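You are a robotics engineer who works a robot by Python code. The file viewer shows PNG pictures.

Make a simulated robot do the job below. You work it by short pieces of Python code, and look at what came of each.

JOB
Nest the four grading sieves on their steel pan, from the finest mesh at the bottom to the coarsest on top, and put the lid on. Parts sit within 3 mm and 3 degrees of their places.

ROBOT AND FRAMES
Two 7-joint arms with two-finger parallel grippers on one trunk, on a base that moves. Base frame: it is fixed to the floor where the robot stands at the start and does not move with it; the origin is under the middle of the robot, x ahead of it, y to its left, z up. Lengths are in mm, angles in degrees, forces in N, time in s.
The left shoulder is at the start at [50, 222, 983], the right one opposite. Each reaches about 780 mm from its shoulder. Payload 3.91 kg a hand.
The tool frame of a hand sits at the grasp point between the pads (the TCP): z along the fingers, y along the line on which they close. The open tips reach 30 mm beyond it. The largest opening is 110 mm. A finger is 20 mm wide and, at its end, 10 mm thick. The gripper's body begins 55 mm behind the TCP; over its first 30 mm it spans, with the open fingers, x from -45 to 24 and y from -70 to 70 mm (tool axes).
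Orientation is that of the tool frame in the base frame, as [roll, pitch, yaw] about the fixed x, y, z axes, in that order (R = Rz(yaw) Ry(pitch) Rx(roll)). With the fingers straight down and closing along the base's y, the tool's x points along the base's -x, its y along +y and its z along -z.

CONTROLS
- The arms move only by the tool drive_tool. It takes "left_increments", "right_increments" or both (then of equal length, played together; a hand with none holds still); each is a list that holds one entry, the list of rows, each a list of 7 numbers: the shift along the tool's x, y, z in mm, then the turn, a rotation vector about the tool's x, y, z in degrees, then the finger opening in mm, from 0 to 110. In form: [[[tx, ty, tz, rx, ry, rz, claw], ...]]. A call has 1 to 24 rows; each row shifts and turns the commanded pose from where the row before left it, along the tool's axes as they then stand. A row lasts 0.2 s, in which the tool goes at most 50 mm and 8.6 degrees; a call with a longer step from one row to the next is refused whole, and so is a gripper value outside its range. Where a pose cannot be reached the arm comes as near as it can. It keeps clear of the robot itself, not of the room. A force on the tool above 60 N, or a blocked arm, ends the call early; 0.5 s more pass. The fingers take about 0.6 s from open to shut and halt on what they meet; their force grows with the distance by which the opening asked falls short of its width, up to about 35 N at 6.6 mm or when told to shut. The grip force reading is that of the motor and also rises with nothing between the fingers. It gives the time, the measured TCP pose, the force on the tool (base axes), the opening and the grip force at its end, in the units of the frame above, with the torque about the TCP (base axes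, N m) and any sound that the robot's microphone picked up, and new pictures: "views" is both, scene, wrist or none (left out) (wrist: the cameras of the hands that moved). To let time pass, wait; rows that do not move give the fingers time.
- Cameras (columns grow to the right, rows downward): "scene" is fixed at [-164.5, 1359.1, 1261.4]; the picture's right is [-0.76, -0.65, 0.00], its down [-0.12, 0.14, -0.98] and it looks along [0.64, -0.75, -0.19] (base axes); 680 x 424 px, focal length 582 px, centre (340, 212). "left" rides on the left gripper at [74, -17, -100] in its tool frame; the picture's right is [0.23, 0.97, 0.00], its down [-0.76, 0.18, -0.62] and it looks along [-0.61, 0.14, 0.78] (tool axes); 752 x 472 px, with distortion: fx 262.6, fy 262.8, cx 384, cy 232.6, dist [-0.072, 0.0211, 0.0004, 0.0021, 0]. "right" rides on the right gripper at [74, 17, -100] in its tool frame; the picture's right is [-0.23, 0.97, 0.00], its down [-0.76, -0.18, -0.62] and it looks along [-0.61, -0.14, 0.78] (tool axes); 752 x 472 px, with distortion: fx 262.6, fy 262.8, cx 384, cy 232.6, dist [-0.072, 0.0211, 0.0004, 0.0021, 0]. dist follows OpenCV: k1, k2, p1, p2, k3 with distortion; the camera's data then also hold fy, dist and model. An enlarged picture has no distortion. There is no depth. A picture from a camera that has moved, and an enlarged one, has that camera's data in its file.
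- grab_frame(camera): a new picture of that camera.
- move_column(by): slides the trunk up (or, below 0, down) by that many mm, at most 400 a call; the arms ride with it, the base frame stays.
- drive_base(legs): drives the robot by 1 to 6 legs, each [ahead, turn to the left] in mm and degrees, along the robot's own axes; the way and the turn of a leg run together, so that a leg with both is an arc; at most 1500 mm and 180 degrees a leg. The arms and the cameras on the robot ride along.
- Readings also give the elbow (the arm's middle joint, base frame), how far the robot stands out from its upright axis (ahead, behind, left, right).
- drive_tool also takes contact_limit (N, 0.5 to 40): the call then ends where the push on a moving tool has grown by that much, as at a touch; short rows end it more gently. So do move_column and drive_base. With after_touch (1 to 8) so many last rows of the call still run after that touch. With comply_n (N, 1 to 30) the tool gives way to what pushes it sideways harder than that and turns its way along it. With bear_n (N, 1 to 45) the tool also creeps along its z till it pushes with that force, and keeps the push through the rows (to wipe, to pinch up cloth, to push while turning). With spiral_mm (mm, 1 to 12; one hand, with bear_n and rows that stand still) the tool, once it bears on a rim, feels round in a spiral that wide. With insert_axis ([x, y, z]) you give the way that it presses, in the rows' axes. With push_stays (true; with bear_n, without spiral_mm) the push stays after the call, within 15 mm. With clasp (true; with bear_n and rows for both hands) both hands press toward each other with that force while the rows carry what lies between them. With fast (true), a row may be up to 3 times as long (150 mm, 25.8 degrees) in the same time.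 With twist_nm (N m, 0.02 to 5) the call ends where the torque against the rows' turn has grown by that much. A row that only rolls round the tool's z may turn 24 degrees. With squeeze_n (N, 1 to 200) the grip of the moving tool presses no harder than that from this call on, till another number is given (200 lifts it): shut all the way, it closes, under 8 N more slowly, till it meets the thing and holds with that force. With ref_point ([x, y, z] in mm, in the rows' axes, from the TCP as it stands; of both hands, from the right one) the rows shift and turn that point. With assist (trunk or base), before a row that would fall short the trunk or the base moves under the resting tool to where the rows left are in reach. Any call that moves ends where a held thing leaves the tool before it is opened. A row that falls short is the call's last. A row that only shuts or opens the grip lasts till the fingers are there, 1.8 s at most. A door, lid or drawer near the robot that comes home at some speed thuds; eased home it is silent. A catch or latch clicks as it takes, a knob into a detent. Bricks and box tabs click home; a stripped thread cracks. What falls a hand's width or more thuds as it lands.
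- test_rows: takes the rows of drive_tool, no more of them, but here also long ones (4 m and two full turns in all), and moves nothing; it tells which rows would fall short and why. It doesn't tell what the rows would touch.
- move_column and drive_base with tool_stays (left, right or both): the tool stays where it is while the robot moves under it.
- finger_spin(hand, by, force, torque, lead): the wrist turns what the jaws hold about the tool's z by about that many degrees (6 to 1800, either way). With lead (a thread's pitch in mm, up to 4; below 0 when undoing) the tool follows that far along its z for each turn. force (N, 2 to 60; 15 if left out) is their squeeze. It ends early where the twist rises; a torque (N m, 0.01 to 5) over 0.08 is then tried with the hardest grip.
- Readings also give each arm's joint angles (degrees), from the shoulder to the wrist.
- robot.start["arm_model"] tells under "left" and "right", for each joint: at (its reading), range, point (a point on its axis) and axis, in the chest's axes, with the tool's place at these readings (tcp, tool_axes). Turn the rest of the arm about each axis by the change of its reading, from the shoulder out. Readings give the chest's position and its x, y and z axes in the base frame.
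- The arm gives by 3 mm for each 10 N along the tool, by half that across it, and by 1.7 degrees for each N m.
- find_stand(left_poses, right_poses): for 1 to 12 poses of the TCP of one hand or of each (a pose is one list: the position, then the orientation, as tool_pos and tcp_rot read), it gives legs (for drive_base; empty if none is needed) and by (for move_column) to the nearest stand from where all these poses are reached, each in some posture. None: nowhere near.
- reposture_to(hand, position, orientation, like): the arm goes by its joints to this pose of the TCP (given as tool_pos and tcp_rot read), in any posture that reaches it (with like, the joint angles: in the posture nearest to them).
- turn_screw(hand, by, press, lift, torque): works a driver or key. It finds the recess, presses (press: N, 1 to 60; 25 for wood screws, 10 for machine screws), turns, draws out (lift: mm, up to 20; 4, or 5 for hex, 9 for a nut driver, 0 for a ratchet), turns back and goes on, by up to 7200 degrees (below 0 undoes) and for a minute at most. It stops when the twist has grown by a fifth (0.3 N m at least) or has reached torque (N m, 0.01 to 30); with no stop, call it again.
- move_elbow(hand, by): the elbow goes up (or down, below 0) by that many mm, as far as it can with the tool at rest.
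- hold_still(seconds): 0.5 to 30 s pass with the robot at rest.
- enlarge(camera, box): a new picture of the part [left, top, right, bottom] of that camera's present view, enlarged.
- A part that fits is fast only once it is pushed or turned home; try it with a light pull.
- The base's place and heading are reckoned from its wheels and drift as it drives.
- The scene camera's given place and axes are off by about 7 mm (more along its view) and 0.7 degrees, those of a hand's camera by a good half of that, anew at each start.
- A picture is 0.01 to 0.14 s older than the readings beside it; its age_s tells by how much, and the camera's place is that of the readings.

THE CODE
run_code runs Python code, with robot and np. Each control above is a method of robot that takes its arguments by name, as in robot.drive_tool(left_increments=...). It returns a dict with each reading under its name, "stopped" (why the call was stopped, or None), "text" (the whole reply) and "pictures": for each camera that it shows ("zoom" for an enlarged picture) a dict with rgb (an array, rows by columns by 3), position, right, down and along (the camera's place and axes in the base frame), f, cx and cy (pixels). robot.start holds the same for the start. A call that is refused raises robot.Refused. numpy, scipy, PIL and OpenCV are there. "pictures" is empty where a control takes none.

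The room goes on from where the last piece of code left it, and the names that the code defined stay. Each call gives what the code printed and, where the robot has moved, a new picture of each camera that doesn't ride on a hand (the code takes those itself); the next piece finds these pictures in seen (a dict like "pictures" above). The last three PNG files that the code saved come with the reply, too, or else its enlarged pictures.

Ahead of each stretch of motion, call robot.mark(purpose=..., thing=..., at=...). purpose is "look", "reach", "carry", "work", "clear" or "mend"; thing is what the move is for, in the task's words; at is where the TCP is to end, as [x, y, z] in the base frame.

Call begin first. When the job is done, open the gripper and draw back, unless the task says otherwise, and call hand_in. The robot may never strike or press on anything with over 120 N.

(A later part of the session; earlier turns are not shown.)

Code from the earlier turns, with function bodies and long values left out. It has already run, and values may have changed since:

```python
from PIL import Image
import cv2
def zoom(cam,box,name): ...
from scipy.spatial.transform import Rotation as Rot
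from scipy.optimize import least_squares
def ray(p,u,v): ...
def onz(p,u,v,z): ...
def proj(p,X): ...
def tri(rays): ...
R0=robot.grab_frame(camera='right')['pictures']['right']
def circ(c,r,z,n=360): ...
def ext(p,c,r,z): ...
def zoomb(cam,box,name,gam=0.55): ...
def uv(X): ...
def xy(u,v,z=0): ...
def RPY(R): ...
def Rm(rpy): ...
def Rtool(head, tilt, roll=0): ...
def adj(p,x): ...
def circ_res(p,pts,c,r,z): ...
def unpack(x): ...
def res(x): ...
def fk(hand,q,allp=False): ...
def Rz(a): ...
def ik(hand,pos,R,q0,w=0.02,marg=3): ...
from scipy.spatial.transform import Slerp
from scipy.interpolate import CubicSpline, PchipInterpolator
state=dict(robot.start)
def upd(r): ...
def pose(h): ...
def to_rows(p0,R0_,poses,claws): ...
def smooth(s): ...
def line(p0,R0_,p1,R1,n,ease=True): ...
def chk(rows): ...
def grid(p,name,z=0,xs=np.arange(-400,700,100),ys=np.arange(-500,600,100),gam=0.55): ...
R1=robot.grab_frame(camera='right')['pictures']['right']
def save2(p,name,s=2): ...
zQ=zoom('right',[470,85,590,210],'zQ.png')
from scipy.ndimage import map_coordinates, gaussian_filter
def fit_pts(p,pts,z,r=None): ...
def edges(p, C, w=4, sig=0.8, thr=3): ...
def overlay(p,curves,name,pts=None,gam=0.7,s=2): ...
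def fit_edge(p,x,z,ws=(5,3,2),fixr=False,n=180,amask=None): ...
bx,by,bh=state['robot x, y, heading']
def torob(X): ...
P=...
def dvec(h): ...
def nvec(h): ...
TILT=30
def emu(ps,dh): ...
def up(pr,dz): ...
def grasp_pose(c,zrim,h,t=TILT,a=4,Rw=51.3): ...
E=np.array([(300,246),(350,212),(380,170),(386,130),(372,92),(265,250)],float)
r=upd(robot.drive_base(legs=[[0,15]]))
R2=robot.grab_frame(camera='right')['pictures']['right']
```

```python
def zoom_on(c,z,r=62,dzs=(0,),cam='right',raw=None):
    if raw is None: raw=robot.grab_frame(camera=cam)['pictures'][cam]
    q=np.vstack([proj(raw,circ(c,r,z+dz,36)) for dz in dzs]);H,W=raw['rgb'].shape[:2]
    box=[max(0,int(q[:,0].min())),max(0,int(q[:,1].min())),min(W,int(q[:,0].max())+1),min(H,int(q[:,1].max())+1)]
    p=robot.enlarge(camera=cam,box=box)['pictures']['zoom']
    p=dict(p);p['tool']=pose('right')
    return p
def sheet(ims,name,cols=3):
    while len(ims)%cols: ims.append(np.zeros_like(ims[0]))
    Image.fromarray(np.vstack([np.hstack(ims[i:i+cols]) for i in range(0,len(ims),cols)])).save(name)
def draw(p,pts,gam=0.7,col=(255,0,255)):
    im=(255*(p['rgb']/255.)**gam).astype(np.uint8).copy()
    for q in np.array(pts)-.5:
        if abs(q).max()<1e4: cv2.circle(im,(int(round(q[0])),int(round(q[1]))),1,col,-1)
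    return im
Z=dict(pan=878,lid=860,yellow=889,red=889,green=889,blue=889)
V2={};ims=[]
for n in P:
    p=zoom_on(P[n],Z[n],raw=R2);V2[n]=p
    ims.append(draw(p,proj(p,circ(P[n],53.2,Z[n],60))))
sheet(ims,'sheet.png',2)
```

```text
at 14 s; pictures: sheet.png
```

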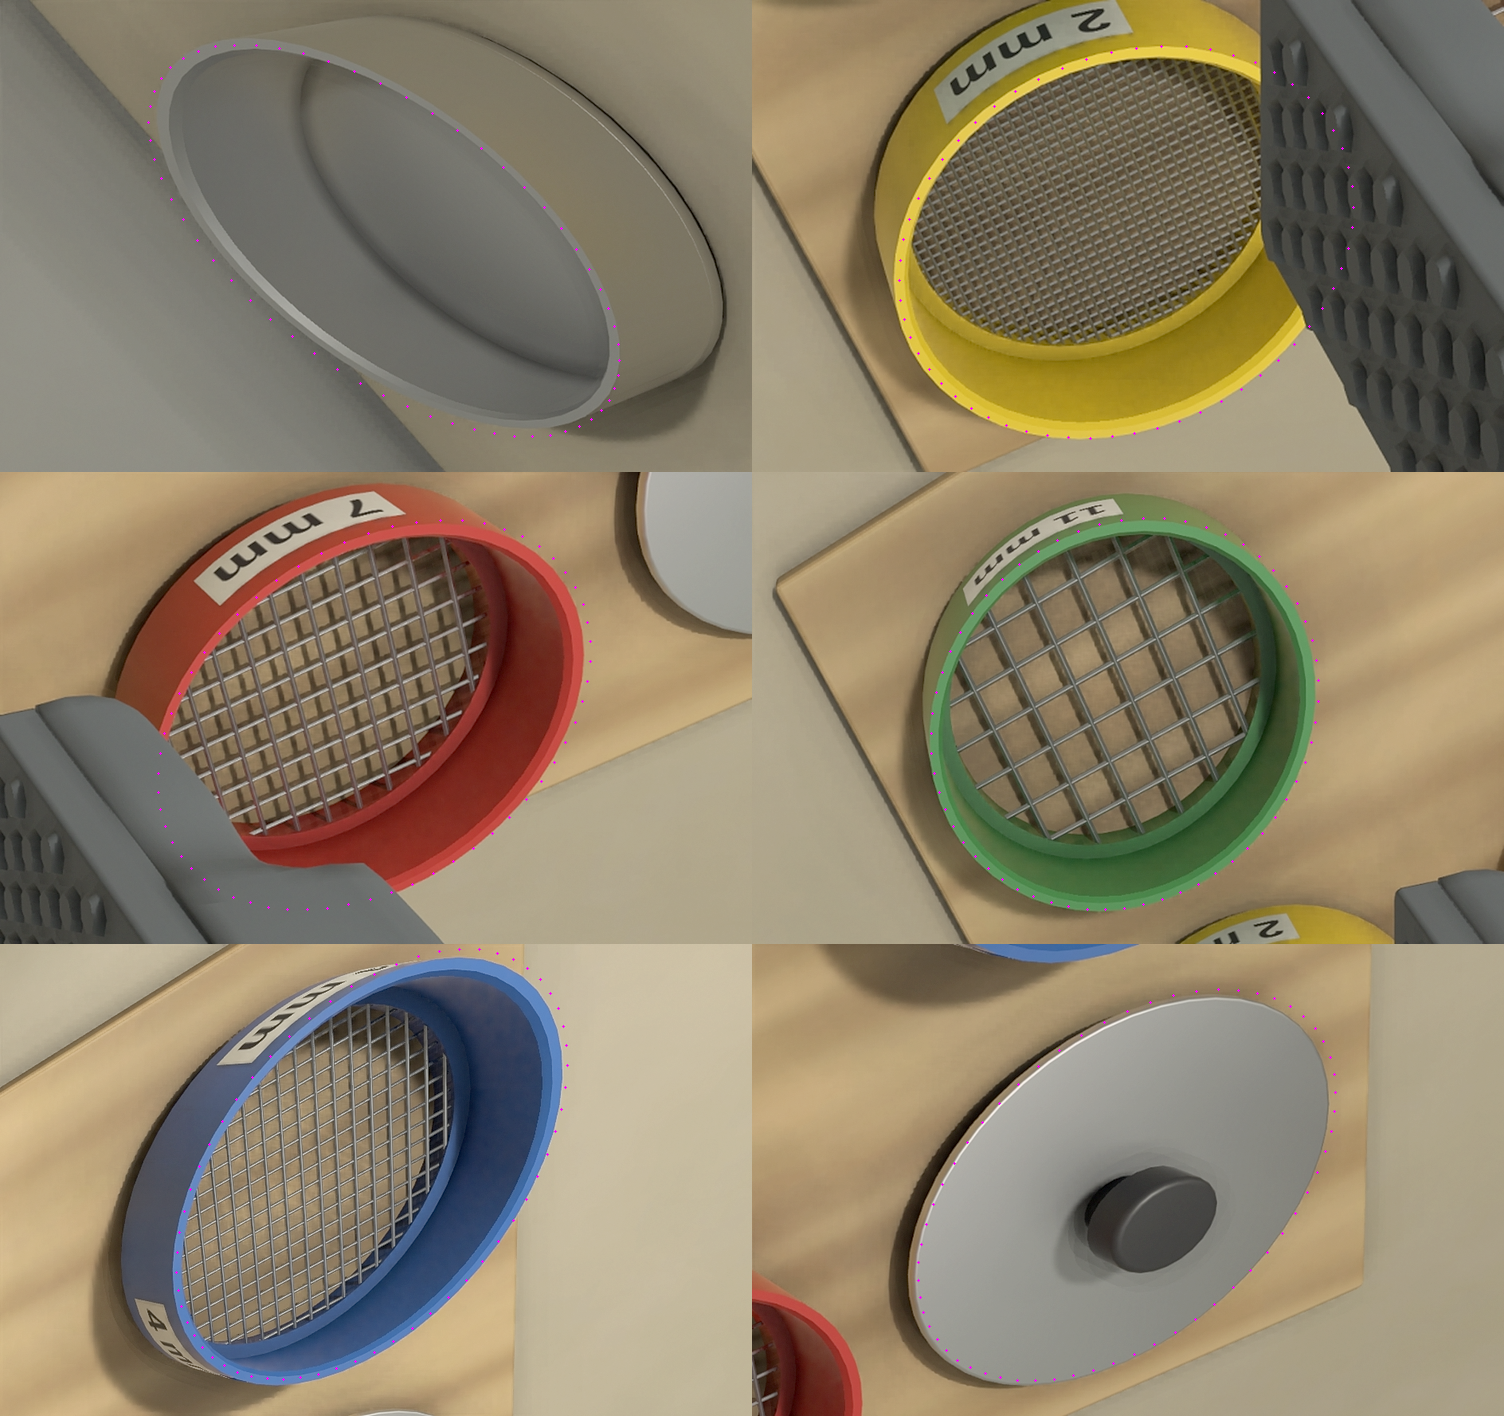

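```python
def edges_out(p,C,w=6,sig=0.9,thr=4,frac=0.3,mode='out'):
    im=gaussian_filter(p['rgb'].astype(float),(sig,sig,0))
    q=proj(p,C);t=np.roll(q,-1,0)-np.roll(q,1,0);t/=np.linalg.norm(t,axis=1)[:,None];n=np.stack([t[:,1],-t[:,0]],-1)
    if ((q-proj(p,C.mean(0)))*n).sum()<0: n=-n
    s=np.arange(-w-.5,w+.51,.25);H,W=im.shape[:2]
    Q=q[:,None]+n[:,None]*s[None,:,None]
    ok=(Q[...,0].min(1)>2)&(Q[...,0].max(1)<W-3)&(Q[...,1].min(1)>2)&(Q[...,1].max(1)<H-3)
    v=np.stack([map_coordinates(im[...,k],[Q[...,1]-.5,Q[...,0]-.5],order=1,mode='nearest') for k in range(3)],-1)
    g=np.linalg.norm(v[:,4:]-v[:,:-4],axis=-1);ss=s[2:-2];so=np.zeros(len(q))
    for k in range(len(q)):
        G=g[k];pk=[i for i in range(1,len(G)-1) if G[i]>=G[i-1] and G[i]>G[i+1] and G[i]>max(thr,frac*G.max()) and G[i]>=G[max(0,i-6):i+7].max()]
        if not pk: ok[k]=False;continue
        i=pk[-1] if mode=='out' else pk[0] if mode=='in' else max(pk,key=lambda j:G[j])
        wg=np.clip(G-0.7*G[i],0,None)*(abs(ss-ss[i])<1.6);so[k]=(wg*ss).sum()/wg.sum()
    return q+n*so[:,None],ok
def fit_out(p,x,z,ws=(12,5,3),n=180,amask=None,fixr=False):
    x=np.array(x,float)
    for w in ws:
        E,ok=edges_out(p,circ(x[:2],x[2],z,n),w)
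        if amask is not None: ok&=amask(np.arange(n)*360/n)
        E=E[ok]
        f=(lambda y:circ_res(p,E,y,x[2],z)) if fixr else (lambda y:circ_res(p,E,y[:2],y[2],z))
        s=least_squares(f,x[:2] if fixr else x,loss='cauchy',f_scale=0.7,diff_step=1e-5)
        x[:len(s.x)]=s.x
    keep=abs(s.fun)<1.5
    return x,E[keep],np.median(abs(s.fun))
OBS=[]
for n in P:
    x,E,m=fit_out(V2[n],[*P[n],53.2],Z[n]);print(n,x,len(E),round(m,2));P[n]=x[:2];OBS.append((n,V2[n],E))
def path(p0,R0_,wps,vmax=42,wmax=7.5,nmin=3):
    # smooth path through waypoints, resampled to rows with eased ends
    ps=[p0]+[w[0] for w in wps];Rs=[R0_]+[w[1] for w in wps]
    L=[max(np.linalg.norm(ps[i+1]-ps[i])/vmax,np.degrees(Rot.from_matrix(Rs[i].T@Rs[i+1]).magnitude())/wmax,1e-3) for i in range(len(wps))]
    T=np.r_[0,np.cumsum(L)];f=PchipInterpolator(T,np.array(ps));sl=Slerp(T,Rot.from_matrix(Rs))
    n=max(nmin,int(np.ceil(T[-1]+1.6)))
    while True:
        w=np.ones(n);w[0]=w[-1]=0.4
        if n>4: w[1]=w[-2]=0.8
        t=np.clip(np.cumsum(w)/w.sum()*T[-1],0,T[-1]);out=[(f(k),sl(k).as_matrix()) for k in t]
        c=chk(to_rows(p0,R0_,out,[0]*n))
        if c[1]<=49.5 and c[2]<=8.5: return out
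        n+=1
cmd={}
def go(wps,claw,claw0=None,views='none',vmax=42,nmin=3,start=None,test=True,**kw):
    p0,R0_=start if start is not None else cmd.get('right',pose('right'))
    out=path(p0,R0_,wps,vmax=vmax,nmin=nmin);n=len(out)
    cl=[claw]*n if claw0 is None else list(np.linspace(claw0,claw,max(2,n-1))[1:])+[claw]*n
    rows=to_rows(p0,R0_,out,cl[:n]);print('rows',chk(rows))
    assert n<=24
    if test:
        t=robot.test_rows(right_increments=[rows])['text']
        if 'every row is in reach' not in t: print(t);raise Exception('reach')
    r=upd(robot.drive_tool(right_increments=[rows],views=views,**kw))
    cmd['right']=out[-1] if r['stopped'] is None else pose('right')
    show(r);return r
def show(r):
    p,R=pose('right');c=cmd.get('right',(p,R))
    print('t',r['time'],'stopped',r['stopped'],'pos',p,'err',p-c[0],np.degrees(Rot.from_matrix(R@c[1].T).as_rotvec()),'F',r['right_wrist_force'],'M',r['right_ft_torque'],'w',r['right_grip_width'],r['right_gripper_force'])
    print('  q',r['right_joint angles'],'elb',r['right_elbow'],'chest',r['chest position'])
    known=('time','left_','right_','trunk','robot x','stands','chest','stops so far')
    for l in r['text'].split('\n'):
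        if not l.startswith(known): print('  >',l)
g=grasp_pose(P['yellow'],889,32,a=6)
robot.mark(purpose='reach',thing='2 mm sieve',at=[float(v) for v in g[0]])
r=go([up(g,60)],26,claw0=110,views='wrist')
R3=r['pictures']['right'];save2(R3,'R3.png')
```

```text
pan [1210.19 -230.78   52.39] 176 0.78
yellow [918.41 448.41  53.29] 146 0.29
red [796.53 506.93  53.43] 121 0.22
green [859.87 324.97  53.1 ] 178 0.21
blue [615.39 441.6   53.23] 180 0.28
lid [674.06 566.03  53.07] 166 0.38
rows (11, np.float64(39.7), np.float64(3.6))
t 17.0 stopped None pos [936.9 401.6 955.4] err [-0.87  1.58  0.4 ] [ 0.05 -0.08  0.1 ] F [0.8, 0.7, 0.0] M [0.03, 0.03, 0.01] w 25.9 0.0
  q [109.3, 18.8, -125.8, 69.7, -90.9, 56.5, -110.9] elb [827.2, 72.6, 1203.6] chest [386.2, 39.3, 1121.2]
  > right joints allow a turn about the tool's z of: [280.0, -60.0]
at 17 s; pictures: scene, R3.png
```

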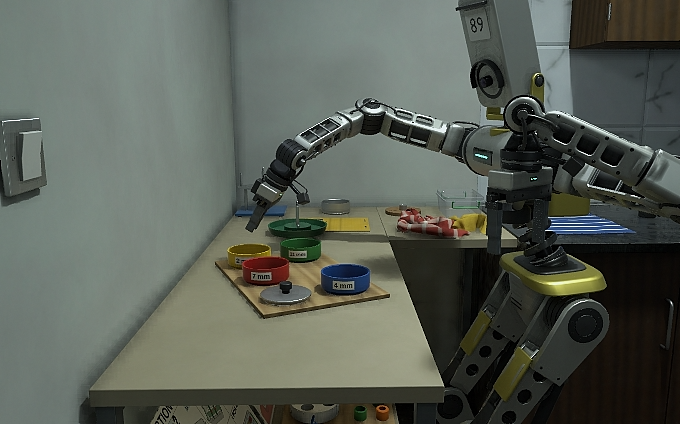

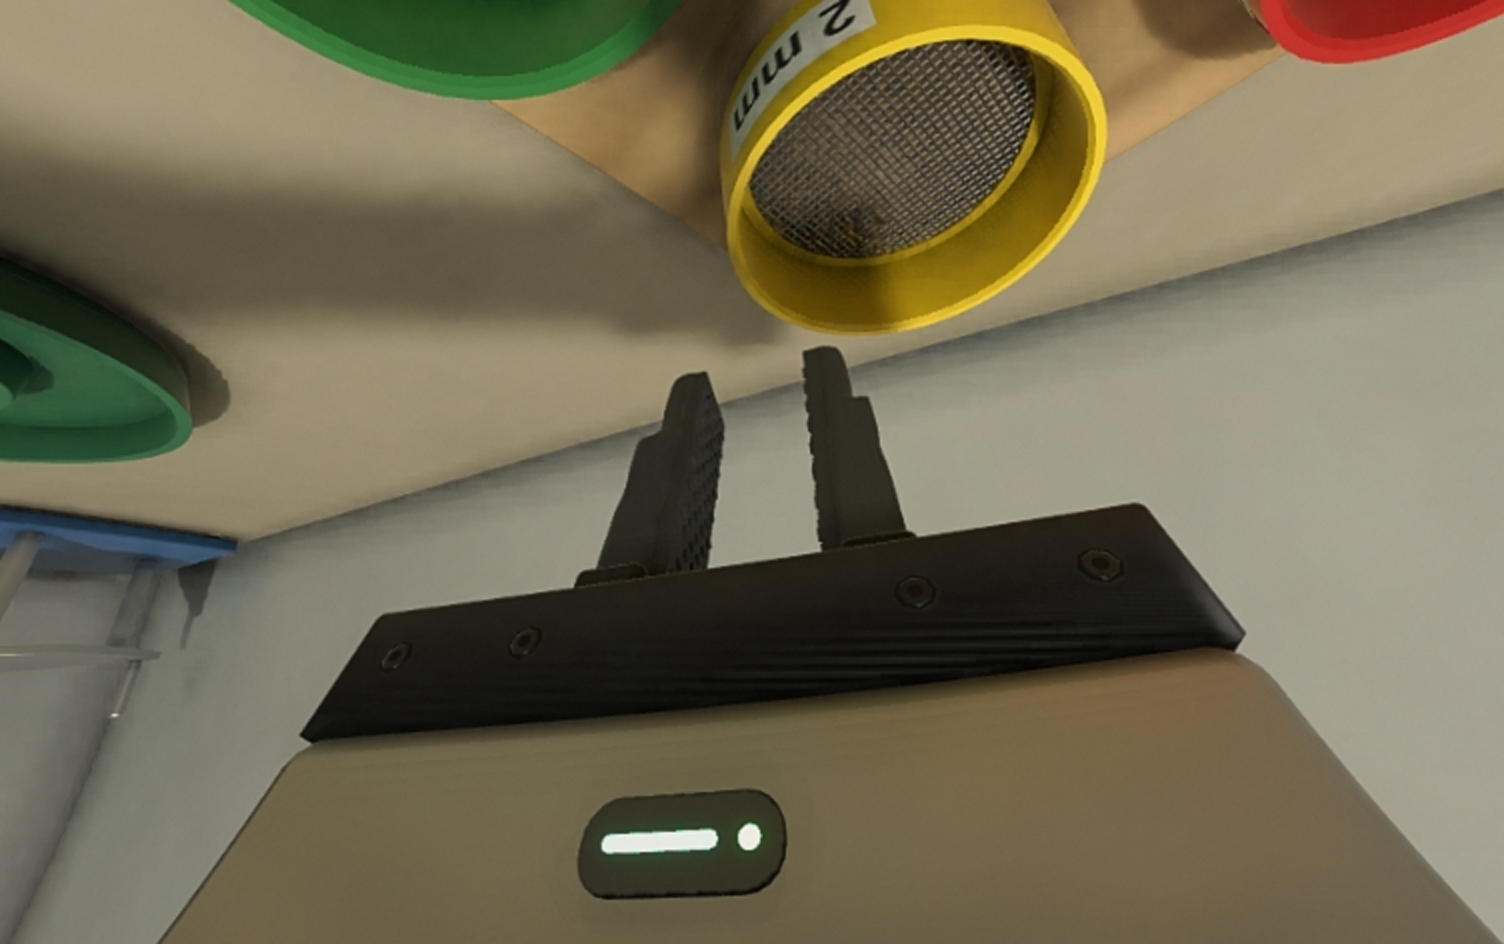

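```python
p3=zoom_on(P['yellow'],889,r=64,raw=R3)
x,E,m=fit_out(p3,[*P['yellow'],53.2],889,ws=(14,6,3));print(x,len(E),m)
OBS.append(('yellow',p3,E))
ims=[draw(p3,E)]
def toolpt(X,T=None):
    p,R=T if T is not None else pose('right');return p+np.atleast_2d(X)@R.T
f3=robot.enlarge(camera='right',box=[310,160,450,248])['pictures']['zoom'];f3=dict(f3);f3['tool']=pose('right')
w=state['right_grip_width']/2
tips=[[sx*10,sy*w,z] for sx in(1,-1) for sy in (1,-1) for z in (30,20,10,0)]+[[10,sy*(w+10),30] for sy in(1,-1)]
ims.append(draw(f3,proj(f3,toolpt(tips)),gam=0.5))
R3=dict(R3);R3['tool']=pose('right')
for n,am in (('green',None),('red',None)):
    q=zoom_on(P[n],889,raw=R3)
    x,E,m=fit_out(q,[*P[n],53.2],889,ws=(8,4,3),fixr=True);print(n,x,len(E),m);OBS.append((n,q,E));ims.append(draw(q,E))
sheet(ims,'sheet.png',2)
for p in (R3,f3,V2['pan']):
    T=p['tool'];print(T[1].T@(p['position']-T[0]),T[1].T@p['right'],T[1].T@p['along'])
```

```text
[917.13 447.02  52.29] 111 0.41208266328157406
green [857.68 322.21  53.2 ] 51 0.3138861231659994
red [796.65 506.06  53.2 ] 2 1.8519859092472335e-08
[  76.     16.71 -101.73] [-0.23  0.97 -0.  ] [-0.61 -0.14  0.78]
[  76.     16.71 -101.73] [-0.23  0.97 -0.  ] [-0.61 -0.14  0.78]
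[  74.01   17.4  -100.9 ] [-0.23  0.97 -0.  ] [-0.61 -0.14  0.78]
at 17 s; pictures: sheet.png
```

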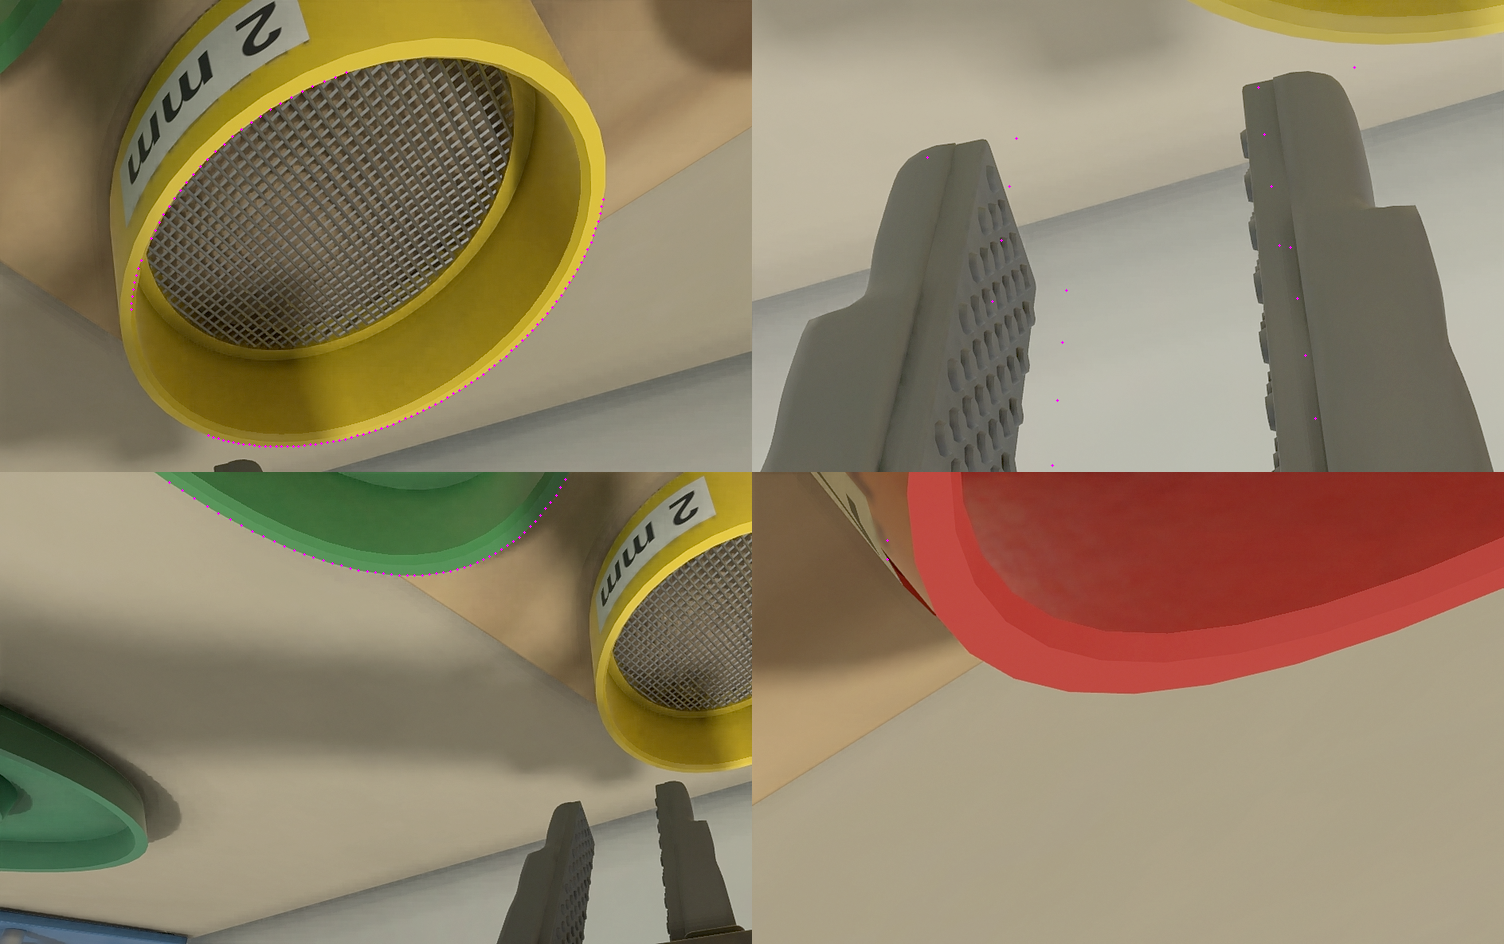

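```python
OBS=OBS[:6]
q=[(420,39),(350,48),(280,80),(200,142),(140,230),(118,310),(140,390),(200,432),(280,447),(400,420),(500,355),(575,270),(606,170),(580,90),(500,46)]
def circ3(c,r,nrm=(0,0),n=180):
    C=circ((0,0),r,0,n);R=Rot.from_rotvec(np.radians([nrm[0],nrm[1],0])).as_matrix()
    return C@R.T+np.array(c)
from scipy.spatial import cKDTree
def curve_res(p,pts,C):
    q=proj(p,C);d,i=cKDTree(q).query(pts)
    t=q[(i+1)%len(q)]-q[i-1];t/=np.linalg.norm(t,axis=1)[:,None]
    e=np.array(pts)-q[i];return e[:,0]*t[:,1]-e[:,1]*t[:,0]
def fit3(p,pts,x0,r=53.0,tilt=False,loss='cauchy'):
    f=(lambda x:curve_res(p,pts,circ3(x[:3],r,x[3:5],1440))) if tilt else (lambda x:curve_res(p,pts,circ3(x[:3],r,x0[3:5] if len(x0)>3 else (0,0),1440)))
    x0=np.array(x0,float);y0=np.r_[x0,0,0][:5] if tilt else x0[:3]
    s=least_squares(lambda d:f(y0+d),np.zeros(len(y0)),loss=loss,f_scale=0.7)
    x=np.r_[x0,0,0][:5];x[:len(y0)]=y0+s.x
    return x,s.fun
def refine3(p,x,r=53.0,ws=(5,3,3),tilt=False,mode='out',amask=None,n=240):
    for w in ws:
        E,ok=edges_out(p,circ3(x[:3],r,x[3:5] if len(x)>3 else (0,0),n),w,thr=2.5,frac=0.2,mode=mode)
        if amask is not None: ok&=amask(np.arange(n)*360/n)
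        E=E[ok];x,f=fit3(p,E,x,r,tilt)
    return x,E[abs(f)<1.5],np.median(abs(f))
x,f=fit3(p3,np.array(q,float),[*P['yellow'],889]);print(x,f)
x,E,m=refine3(p3,x);print(x,len(E),m);E3=E
print(refine3(p3,x,tilt=True)[::2])
OBS.append(('yellow',p3,E3))
for n,p,E in OBS[:6]:
    print(n,refine3(p,np.array([*P[n],Z[n]]))[::2])
Image.fromarray(draw(p3,E3)).save('a.png')
# finger corners: near tip corner of each pad, at opening 26 and 110
for (p,u,v,lab) in [(f3,986-752,139,'-y 26'),(f3,1243-752,87,'+y 26')]:
    o,dd=ray(p,u,v);T=p['tool'];dd=T[1].T@dd;o=np.array([74,17,-100.]);print(lab,o+dd*(30-o[2])/dd[2])
R2=dict(R2);R2['tool']=V2['pan']['tool']
for (p,u,v,lab) in [(R2,573/2,402/2,'-y 110'),(R2,959/2,321/2,'+y 110'),(R2,597/2,447/2,'-y far'),(R2,959/2,380/2,'+y far')]:
    o,dd=ray(p,u,v);T=p['tool'];dd=T[1].T@dd;o=np.array([74,17,-100.]);print(lab,o+dd*(30-o[2])/dd[2])
```

```text
[915.92 444.57 889.65   0.     0.  ] [ 2.03 -4.15 -3.48 -2.1   1.49  0.1  -1.93  0.74 -0.62 -0.33  2.75  0.74 -0.16 -0.14  4.33]
[916.19 445.06 889.55   0.     0.  ] 238 0.6644281075347713
(array([916.39, 445.27, 889.24,   0.5 ,  -0.06]), np.float64(0.1144123494155424))
pan (array([1215.02, -235.22,  872.52,    0.  ,    0.  ]), np.float64(0.7671107685491072))
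yellow (array([917.72, 446.88, 891.52,   0.  ,   0.  ]), np.float64(0.2595105896702371))
red (array([796.45, 504.13, 892.81,   0.  ,   0.  ]), np.float64(0.22370105261241446))
green (array([859.74, 324.67, 889.87,   0.  ,   0.  ]), np.float64(0.20970955415471046))
blue (array([616.13, 440.37, 891.05,   0.  ,   0.  ]), np.float64(0.2769405843865255))
lid (array([674.18, 565.55, 860.59,   0.  ,   0.  ]), np.float64(0.394748536965259))
-y 26 [  9.58 -15.44  30.  ]
+y 26 [ 9.3 11.8 30. ]
-y 110 [  8.9  -56.29  30.  ]
+y 110 [ 8.69 53.62 30.  ]
-y far [ -7.91 -56.25  30.  ]
+y far [-9.35 53.42 30.  ]
at 17 s; pictures: a.png
```

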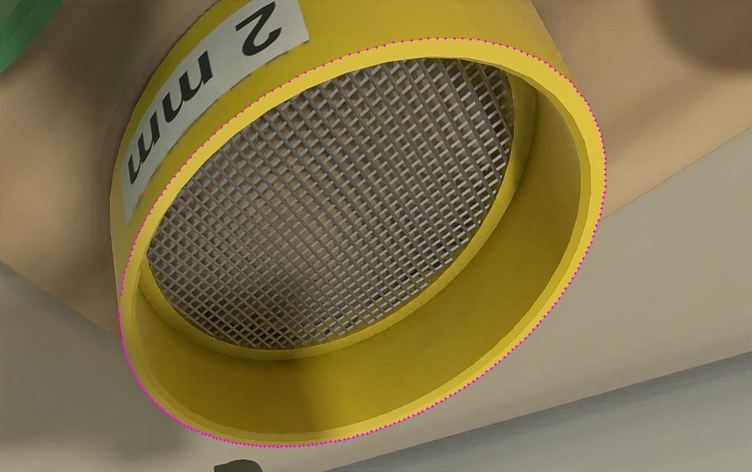

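```python
# nominal camera frame in the tool frame
al=np.array([-74,-17,95.]);al/=np.linalg.norm(al)
print(al,R3['tool'][1].T@R3['along'],R2['tool'][1].T@R2['along'])
Ms=[p['tool'][1].T@np.stack([p['right'],p['down'],p['along']],1) for p in (R2,R3)]+[Rm(robot.start['right_tcp_rot']).T@np.stack([R0['right'],R0['down'],R0['along']],1)]
CR0=Rot.from_matrix(Ms).mean().as_matrix();print(np.round(CR0,4).tolist())
CP0=np.array([74.4,17.3,-100.3])
def camtool(p):
    # tool pose implied by the picture's camera data
    Rc=np.stack([p['right'],p['down'],p['along']],1);R=Rot.from_matrix(Rc@CR0.T).as_matrix()
    return np.array(p['position'])-R@CP0,R
def mk(p,T,c):
    q=dict(p);Rc=T[1]@Rot.from_rotvec(np.radians(c[3:6])).as_matrix()@CR0
    q['position']=T[0]+T[1]@(CP0+c[:3]);q['right'],q['down'],q['along']=Rc.T
    return q
def meanpose(Ts,w=None):
    return np.average([t[0] for t in Ts],0,w),Rot.from_matrix([t[1] for t in Ts]).mean(w).as_matrix()
def bestT(p): return meanpose([camtool(p),p['tool']])
def pert(T,d): return T[0]+d[:3],Rot.from_rotvec(np.radians(d[3:])).as_matrix()@T[1]
I=(np.zeros(3),np.eye(3))
FING=[(f3,986-752,139,-1,26),(f3,1243-752,87,1,26),(R2,573/2,402/2,-1,110),(R2,959/2,321/2,1,110)]
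# clean edge sets
OB=[]
for n,p,E in OBS:
    if p is p3: OB.append((n,p,E3,1));continue
    x,E,m=refine3(p,np.array([*P[n],Z[n]]),tilt=True,ws=(4,3,2));print(n,x,len(E),m)
    if n in('yellow','red','green','blue'): OB.append((n,p,E,0))
keys=['yellow','red','green','blue']
def bres(x):
    c=x[:6];R=x[6];zr=x[7];C=x[8:16].reshape(4,2);D=x[16:28].reshape(2,6);fx,fo,fz=x[28:31]
    o=list(c[:3]/2.5)+list(c[3:]/0.3)+list((D/np.array([.45,.45,.45,.08,.08,.08])).ravel())+[(fx-9.5)/0.7,(fo-0.3)/0.7,(fz-30)/0.7]
    for n,p,E,k in OB:
        q=mk(p,pert(bestT(p),D[k]),c)
        o+=list(curve_res(q,E[::4],circ3([*C[keys.index(n)],zr],R,n=1440))/0.5)
    for p,u,v,sy,w in FING:
        q=mk(p,I,c);o+=list((proj(q,[fx,sy*(w/2+fo),fz])[0]-[u,v])/(0.7*p['f']/262))
    return np.array(o)
x0=np.r_[np.zeros(6),53,889,np.ravel([P[k] for k in keys]),np.zeros(12),9.5,.3,30]
s=least_squares(lambda d:bres(x0+d),np.zeros(len(x0)),loss='soft_l1');xb=x0+s.x
cov=np.linalg.inv(s.jac.T@s.jac);print('cam',xb[:6],'R,z',xb[6:8],xb[8:16].reshape(4,2),xb[16:28].reshape(2,6),xb[28:],np.std(s.fun));print('sd',np.sqrt(np.diag(cov))[:16])
```

```text
[-0.61 -0.14  0.78] [-0.61 -0.14  0.78] [-0.61 -0.14  0.78]
[[-0.2256, -0.7619, -0.6071], [0.9742, -0.1772, -0.1397], [-0.0011, -0.6229, 0.7823]]
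pan [1213.25 -233.6   874.57    0.6     0.02] 240 0.12485243762114193
yellow [918.12 447.55 890.33   0.38   0.05] 198 0.11475809890305982
red [796.27 505.89 890.38   0.47  -0.16] 164 0.10191826697492218
green [859.83 324.89 889.14   0.43  -0.2 ] 238 0.10311528570381791
blue [615.88 440.72 890.4    0.39  -0.04] 240 0.098455766842185
lid [673.36 567.8  857.71   0.64  -0.  ] 229 0.1491915636073403
cam [ 0.09  1.83 -1.55  0.25  0.28 -0.25] R,z [ 53.01 889.38] [[915.22 446.2 ]
 [793.04 503.69]
 [857.47 323.08]
 [612.83 437.96]] [[-0.06  0.2   0.1   0.01 -0.01  0.01]
 [ 0.06 -0.2  -0.1  -0.04  0.01  0.  ]] [ 9.48  0.67 30.01] 0.39912983321936324
sd [0.83 0.4  1.03 0.07 0.06 0.14 0.11 1.09 0.91 0.62 1.08 0.74 0.8  0.64 1.19 1.01]
at 17 s; pictures: none, as the robot has not moved
```

```python
CAM=xb[:6].copy();ZR=xb[7]
for k,c in zip(keys,xb[8:16].reshape(4,2)): P[k]=c.copy()
q=mk(V2['pan'],bestT(V2['pan']),CAM);x,E,m=refine3(q,np.array([1212,-234,874.]),ws=(6,3,2));print('pan',x,m);P['pan']=x[:2];ZP=x[2]
q=mk(V2['lid'],bestT(V2['lid']),CAM);x,E,m=refine3(q,np.array([671,565,858.]),ws=(6,3,2));print('lid',x,m);P['lid']=x[:2];ZL=x[2]
cmd['right']=meanpose([pert(bestT(p3),xb[22:28]),cmd['right']],[2,1])
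g=grasp_pose(P['yellow'],ZR,32,a=6)
robot.mark(purpose='reach',thing='2 mm sieve',at=[float(v) for v in g[0]])
r=go([g],26,vmax=20)
def grip(w,n=1,**kw):
    r=upd(robot.drive_tool(right_increments=[[[0,0,0,0,0,0,w]]*n],**kw));show(r);return r
r=grip(0,views='wrist')
R4=dict(r['pictures']['right']);R4['tool']=pose('right');save2(R4,'R4.png')
```

```text
pan [1211.54 -232.42  875.48    0.      0.  ] 0.5579119625734301
lid [670.16 563.94 856.96   0.     0.  ] 0.23288124335509613
rows (5, np.float64(17.7), np.float64(0.0))
t 18.4 stopped None pos [935.5 397.9 895.4] err [0.93 0.1  0.02] [ 0.11 -0.17 -0.1 ] F [-0.3, 0.7, 0.7] M [0.0, -0.01, 0.01] w 25.9 0.0
  q [102.5, 18.7, -125.7, 69.5, -97.8, 53.1, -106.1] elb [833.5, 80.3, 1171.5] chest [384.9, 39.6, 1119.7]
  > right joints allow a turn about the tool's z of: [280.0, -60.0]
t 19.0 stopped None pos [935.5 398.  895.6] err [0.93 0.2  0.22] [ 0.  -0.   0.1] F [0.0, 0.9, 0.4] M [-0.02, 0.0, 0.0] w 4.9 35.0
  q [102.5, 18.7, -125.7, 69.4, -97.8, 53.1, -106.1] elb [833.5, 80.3, 1171.5] chest [384.8, 39.6, 1119.7]
  > right joints allow a turn about the tool's z of: [280.0, -60.0]
at 19 s; pictures: scene, R4.png
```

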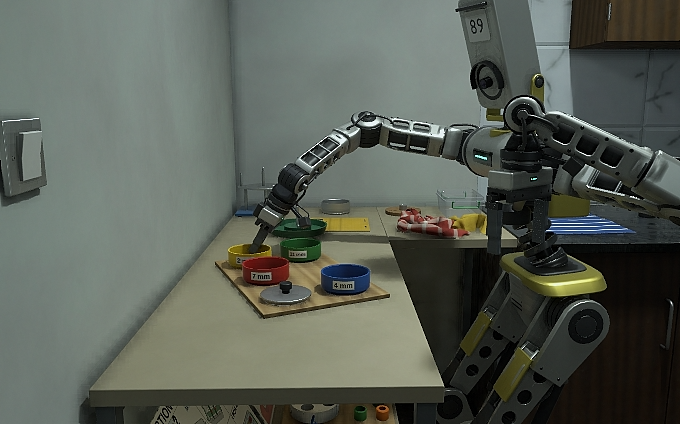

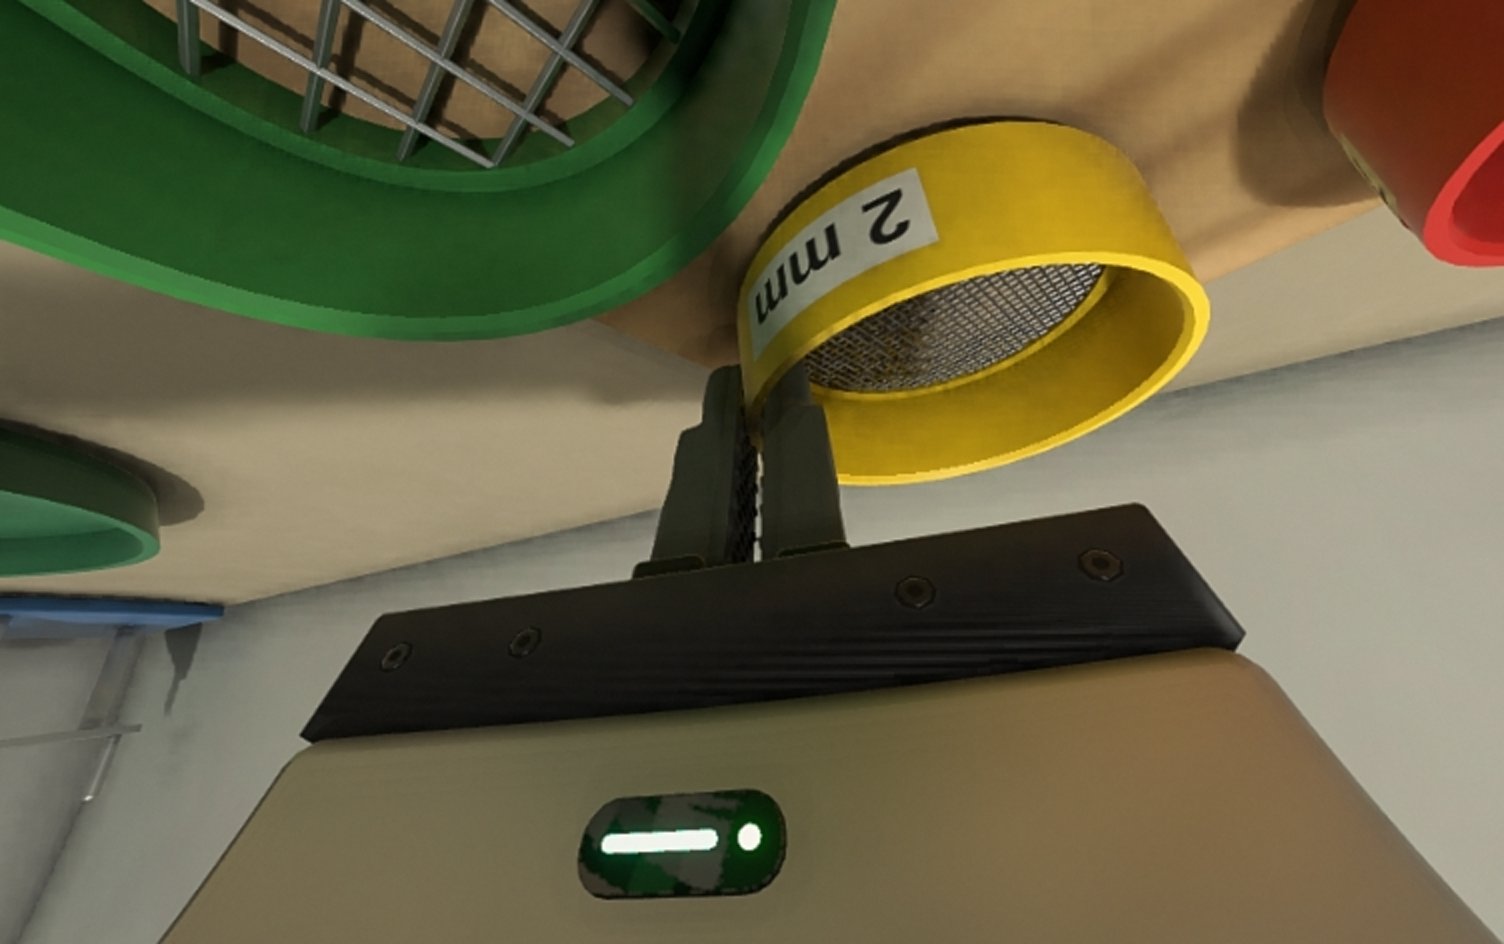

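```python
def nowT(raw):
    raw=dict(raw);raw['tool']=pose('right');return meanpose([camtool(raw),raw['tool'],cmd['right']])
def view(c,z,T,r=62,dzs=(0,),raw=None):
    raw=raw if raw is not None else robot.grab_frame(camera='right')['pictures']['right']
    p=zoom_on(c,z,r=r,dzs=dzs,raw=mk(raw,T,CAM));return mk(p,T,CAM)
T4=nowT(R4)
v4=view(P['yellow'],ZR,T4,r=58,dzs=(0,-38),raw=R4)
x,E,m=refine3(v4,np.array([*P['yellow'],ZR]),ws=(8,4,3,2),tilt=True);print(x,len(E),m)
xin,E2,m=refine3(v4,x,r=49.5,ws=(2,2),mode='max',tilt=False);print(xin,m)
im=draw(v4,E)
for dz in (-30,-32,-34):
    for q in proj(v4,circ3(x[:3]+[0,0,dz],53,x[3:],90))-.5: cv2.circle(im,(int(round(q[0])),int(round(q[1]))),0,(0,0,255),-1)
Image.fromarray(cv2.resize(im,None,fx=2,fy=2,interpolation=cv2.INTER_CUBIC)).save('a.png')
X4=x.copy()
print('in tool',T4[1].T@(x[:3]-T4[0]))
```

```text
[915.56 444.53 889.74   0.31   0.06] 209 0.09420716424077286
[914.89 444.11 890.39   0.31   0.06] 0.43849931210544346
in tool [-4.27 49.74  9.23]
at 19 s; pictures: a.png
```

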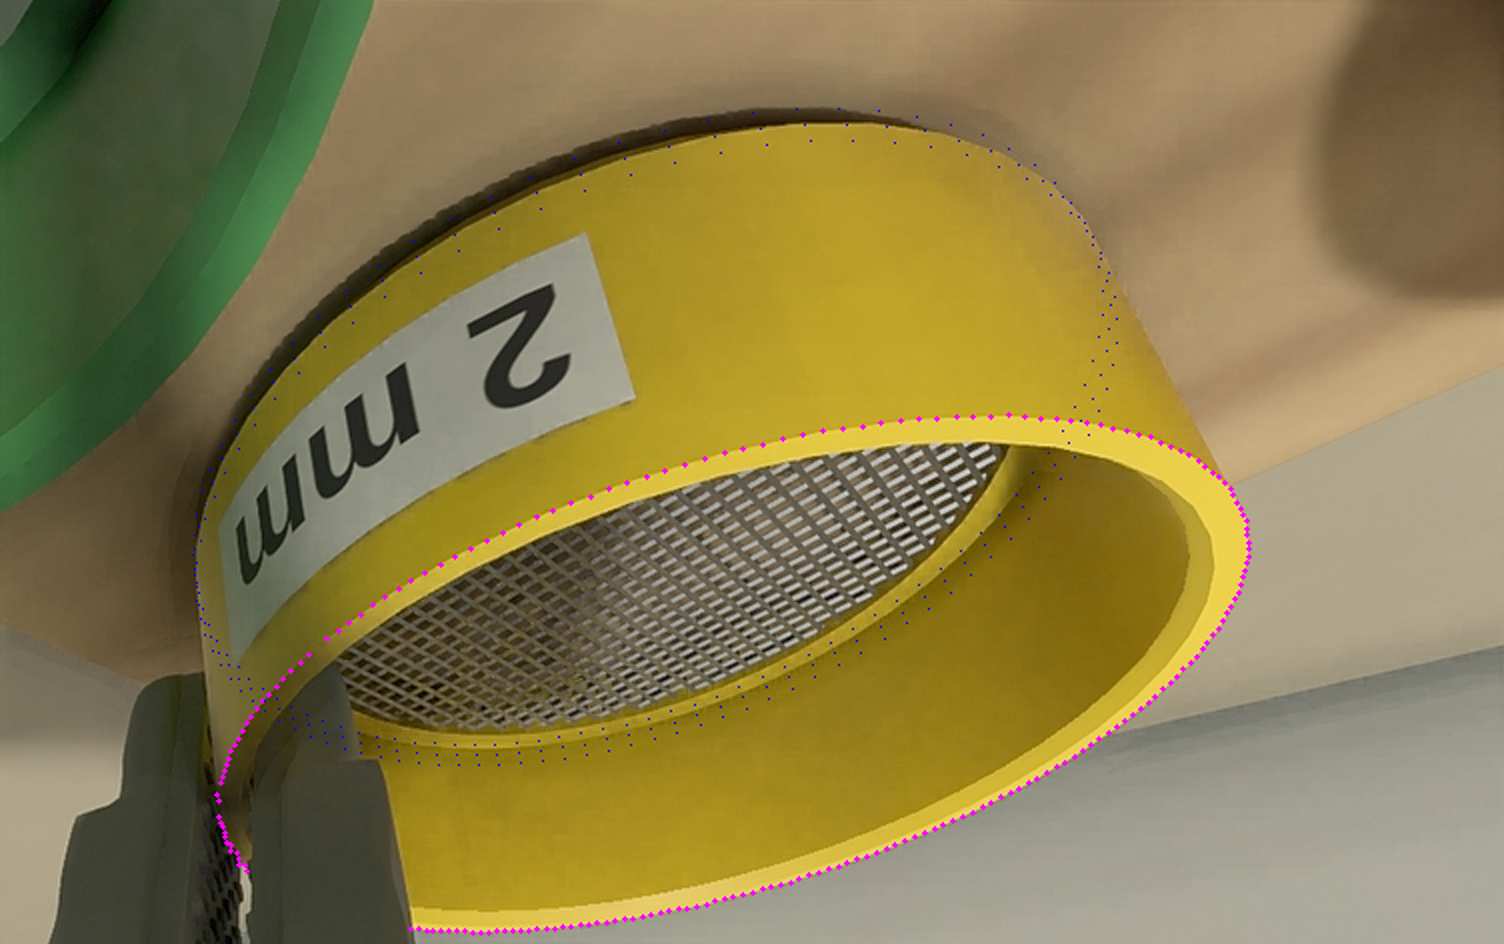

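```python
print('post',tri([ray(R1,353,212.5),ray(R2,258,178.5)]))
def held(T,x):
    # sieve frame in the tool frame: centre of the rim and its normal
    n=Rot.from_rotvec(np.radians([x[3],x[4],0])).as_matrix()[:,2]
    return T[1].T@(x[:3]-T[0]),T[1].T@n
def place_pose(H,c,zrim,h,level=True):
    R=Rtool(h,TILT);n=R@H[1]
    if level:
        ax=np.cross(n,[0,0,1]);R=Rot.from_rotvec(ax).as_matrix()@R
    return np.array([c[0],c[1],zrim])-R@H[0],R
H=held(T4,X4);print(H)
HP=-40
SK=9;BH=32.2
tgt=place_pose(H,P['pan'],ZP+BH+SK+25,HP,level=False);print(tgt[0])
g=cmd['right']
wps=[up(g,60),(np.array([965,270,1035.]),Rtool(18,TILT)),(np.array([1040,20,1050.]),Rtool(-12,TILT)),(tgt[0]+[-35,60,62],Rtool(HP+6,TILT)),tgt]
robot.mark(purpose='carry',thing='2 mm sieve onto the pan',at=[float(v) for v in up(tgt,-34)[0]])
out=path(*g,wps);print(len(out));print(np.array([o[0] for o in out]))
```

```text
post (array([1090.23,   93.62,  938.6 ]), [np.float64(1.5678130102205239), np.float64(1.567813010220089)])
(array([-4.27, 49.74,  9.23]), array([-0.5 , -0.  , -0.87]))
[1173.2  -265.18  947.53]
22
[[ 934.57  397.8   913.46]
 [ 934.57  397.8   945.88]
 [ 936.29  390.24  975.38]
 [ 943.35  359.51 1001.74]
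 [ 953.41  316.8  1022.52]
 [ 963.75  274.84 1034.3 ]
 [ 973.31  238.56 1038.62]
 [ 983.61  200.81 1042.21]
 [ 994.62  162.02 1045.15]
 [1006.28  122.72 1047.41]
 [1018.53   83.49 1048.98]
 [1031.31   44.87 1049.84]
 [1044.63    7.25 1049.85]
 [1059.23  -30.92 1047.78]
 [1074.96  -69.44 1043.44]
 [1091.36 -107.39 1037.08]
 [1107.99 -143.88 1028.91]
 [1124.39 -177.98 1019.17]
 [1140.11 -208.81 1007.93]
 [1155.28 -236.08  985.62]
 [1167.25 -255.84  960.57]
 [1173.2  -265.18  947.53]]
at 19 s; pictures: none, as the robot has not moved
```

```python
r=go(wps,0,views='wrist')
R5=dict(r['pictures']['right']);R5['tool']=pose('right');save2(R5,'R5.png')
s5=zoom('scene',[285,150,398,221],'s5.png')
```

```text
rows (22, np.float64(48.6), np.float64(4.6))
t 23.8 stopped None pos [1174.4 -264.2  947.8] err [1.2  0.98 0.27] [-0.4   0.2  -0.15] F [-0.3, 0.1, -1.4] M [-0.05, 0.03, 0.01] w 4.9 34.9
  q [123.7, 89.4, -125.8, 56.8, -114.5, 72.2, -120.6] elb [821.3, -255.5, 1120.9] chest [385.0, 39.6, 1119.6]
  > right joints allow a turn about the tool's z of: [290.0, -50.0]
s5.png {'position': array([-164.5, 1359.1, 1261.4]), 'right': array([-0.76, -0.65,  0.  ]), 'down': array([-0.12,  0.14, -0.98]), 'along': array([ 0.64, -0.75, -0.19]), 'f': 3478.4, 'cx': 331.0, 'cy': 370.3, 'age_s': 0.1} (424, 680, 3)
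at 24 s; pictures: scene, R5.png, s5.png
```

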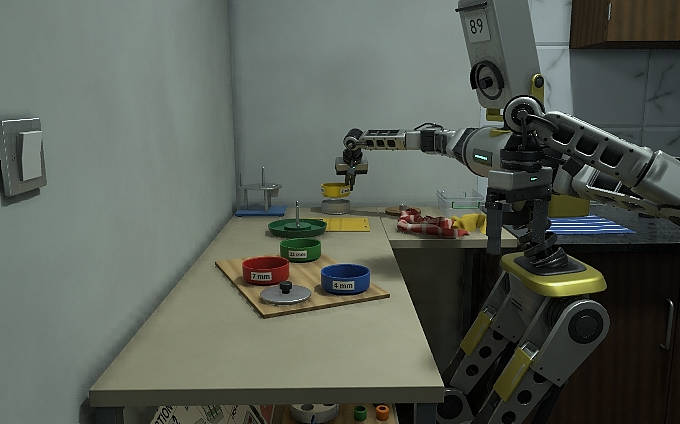

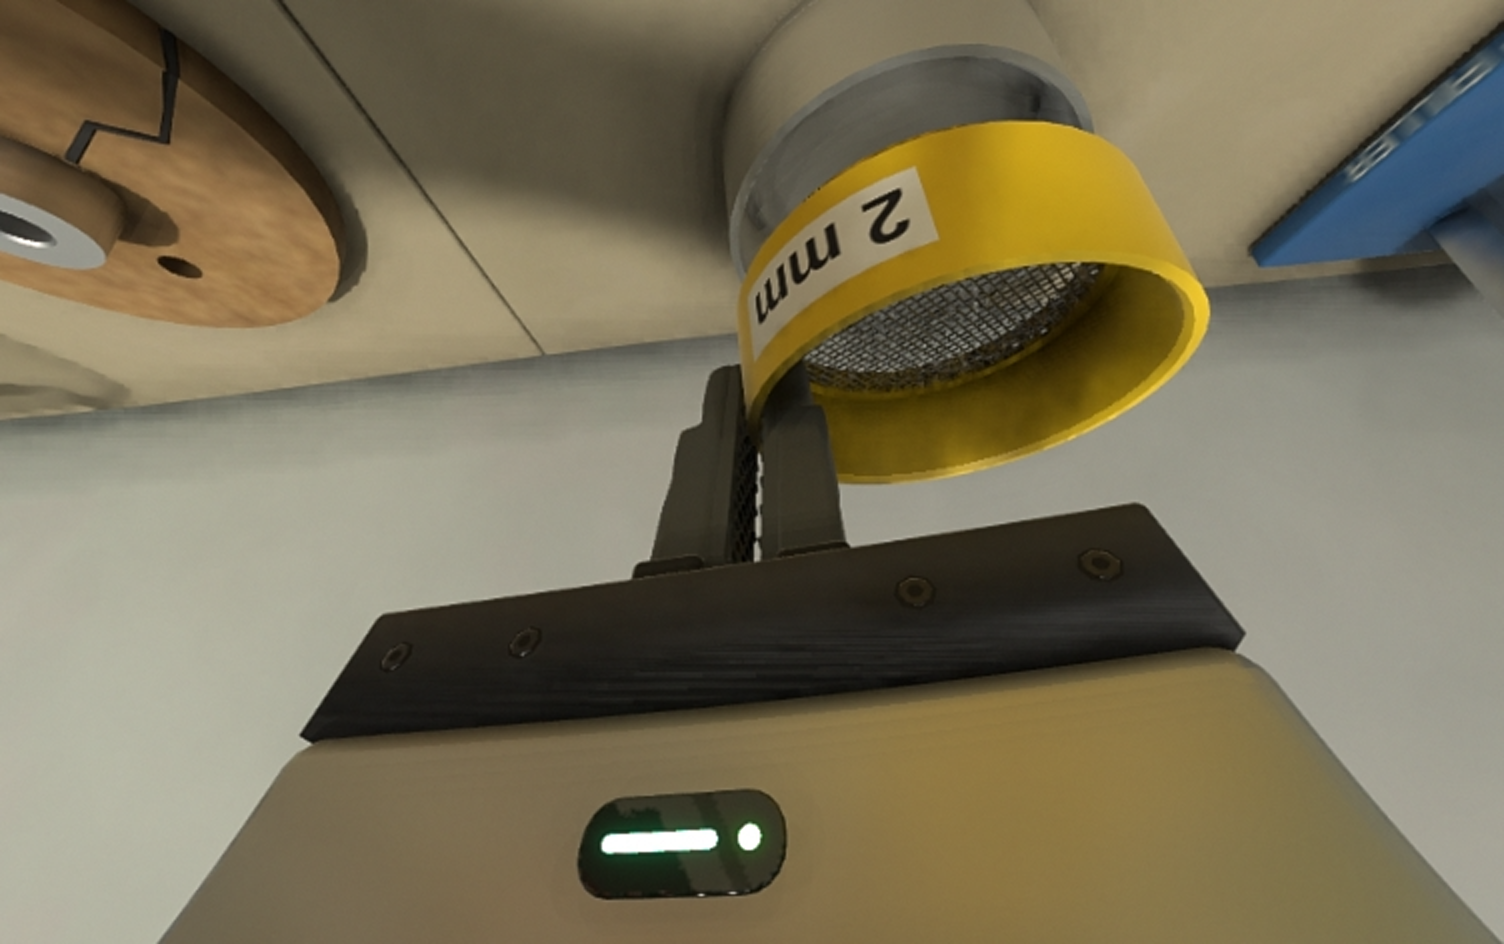

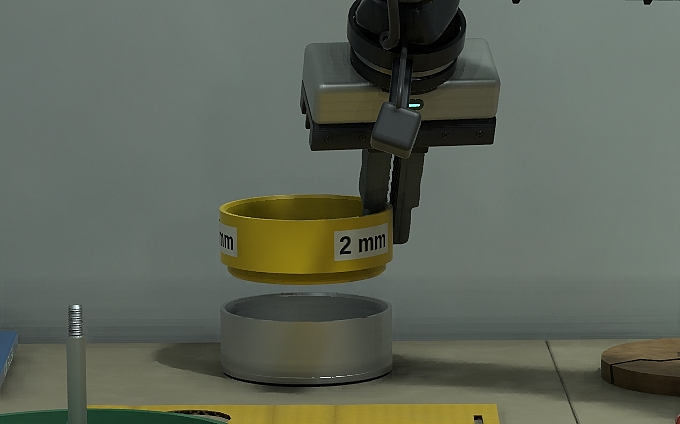

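```python
def predict(H,T):
    c=T[0]+T[1]@H[0];n=T[1]@H[1]
    return np.r_[c,np.degrees(-n[1]),np.degrees(n[0])]
def camang(T,c):
    v=(T[0]+T[1]@CP0)[:2]-np.array(c[:2]);return np.degrees(np.arctan2(v[1],v[0]))
def near(a0,half): return lambda a:abs((a-a0+180)%360-180)<half
T5=nowT(R5)
xh0=predict(H,T5)
vh=view(xh0[:2],xh0[2],T5,r=58,dzs=(0,-34),raw=R5)
xh,Eh,m=refine3(vh,xh0,ws=(5,3,2),tilt=True);print('held',xh0,xh,len(Eh),m)
vp=view(P['pan'],ZP,T5,r=60,dzs=(0,-10),raw=R5)
am=near(camang(T5,P['pan']),80)
xp,Ep,m=refine3(vp,np.array([*P['pan'],ZP]),ws=(10,6,3,2),amask=am);print('pan',xp,len(Ep),m)
im=draw(vp,Ep)
for q in proj(vp,circ3([*P['pan'],ZP],53,n=90))-.5: cv2.circle(im,(int(round(q[0])),int(round(q[1]))),0,(0,0,255),-1)
sheet([draw(vh,Eh),im],'a.png',2)
Image.fromarray(cv2.resize(s5['rgb'][170:400,190:430],None,fx=4,fy=4,interpolation=cv2.INTER_CUBIC)).save('b.png')
```

```text
held [1211.84 -232.54  942.37   -0.09   -0.12] [1211.76 -232.49  942.22   -0.21    0.02] 205 0.10990151577411547
pan [1210.34 -230.75  883.66    0.      0.  ] 11 0.21804328525456365
at 24 s; pictures: a.png, b.png
```

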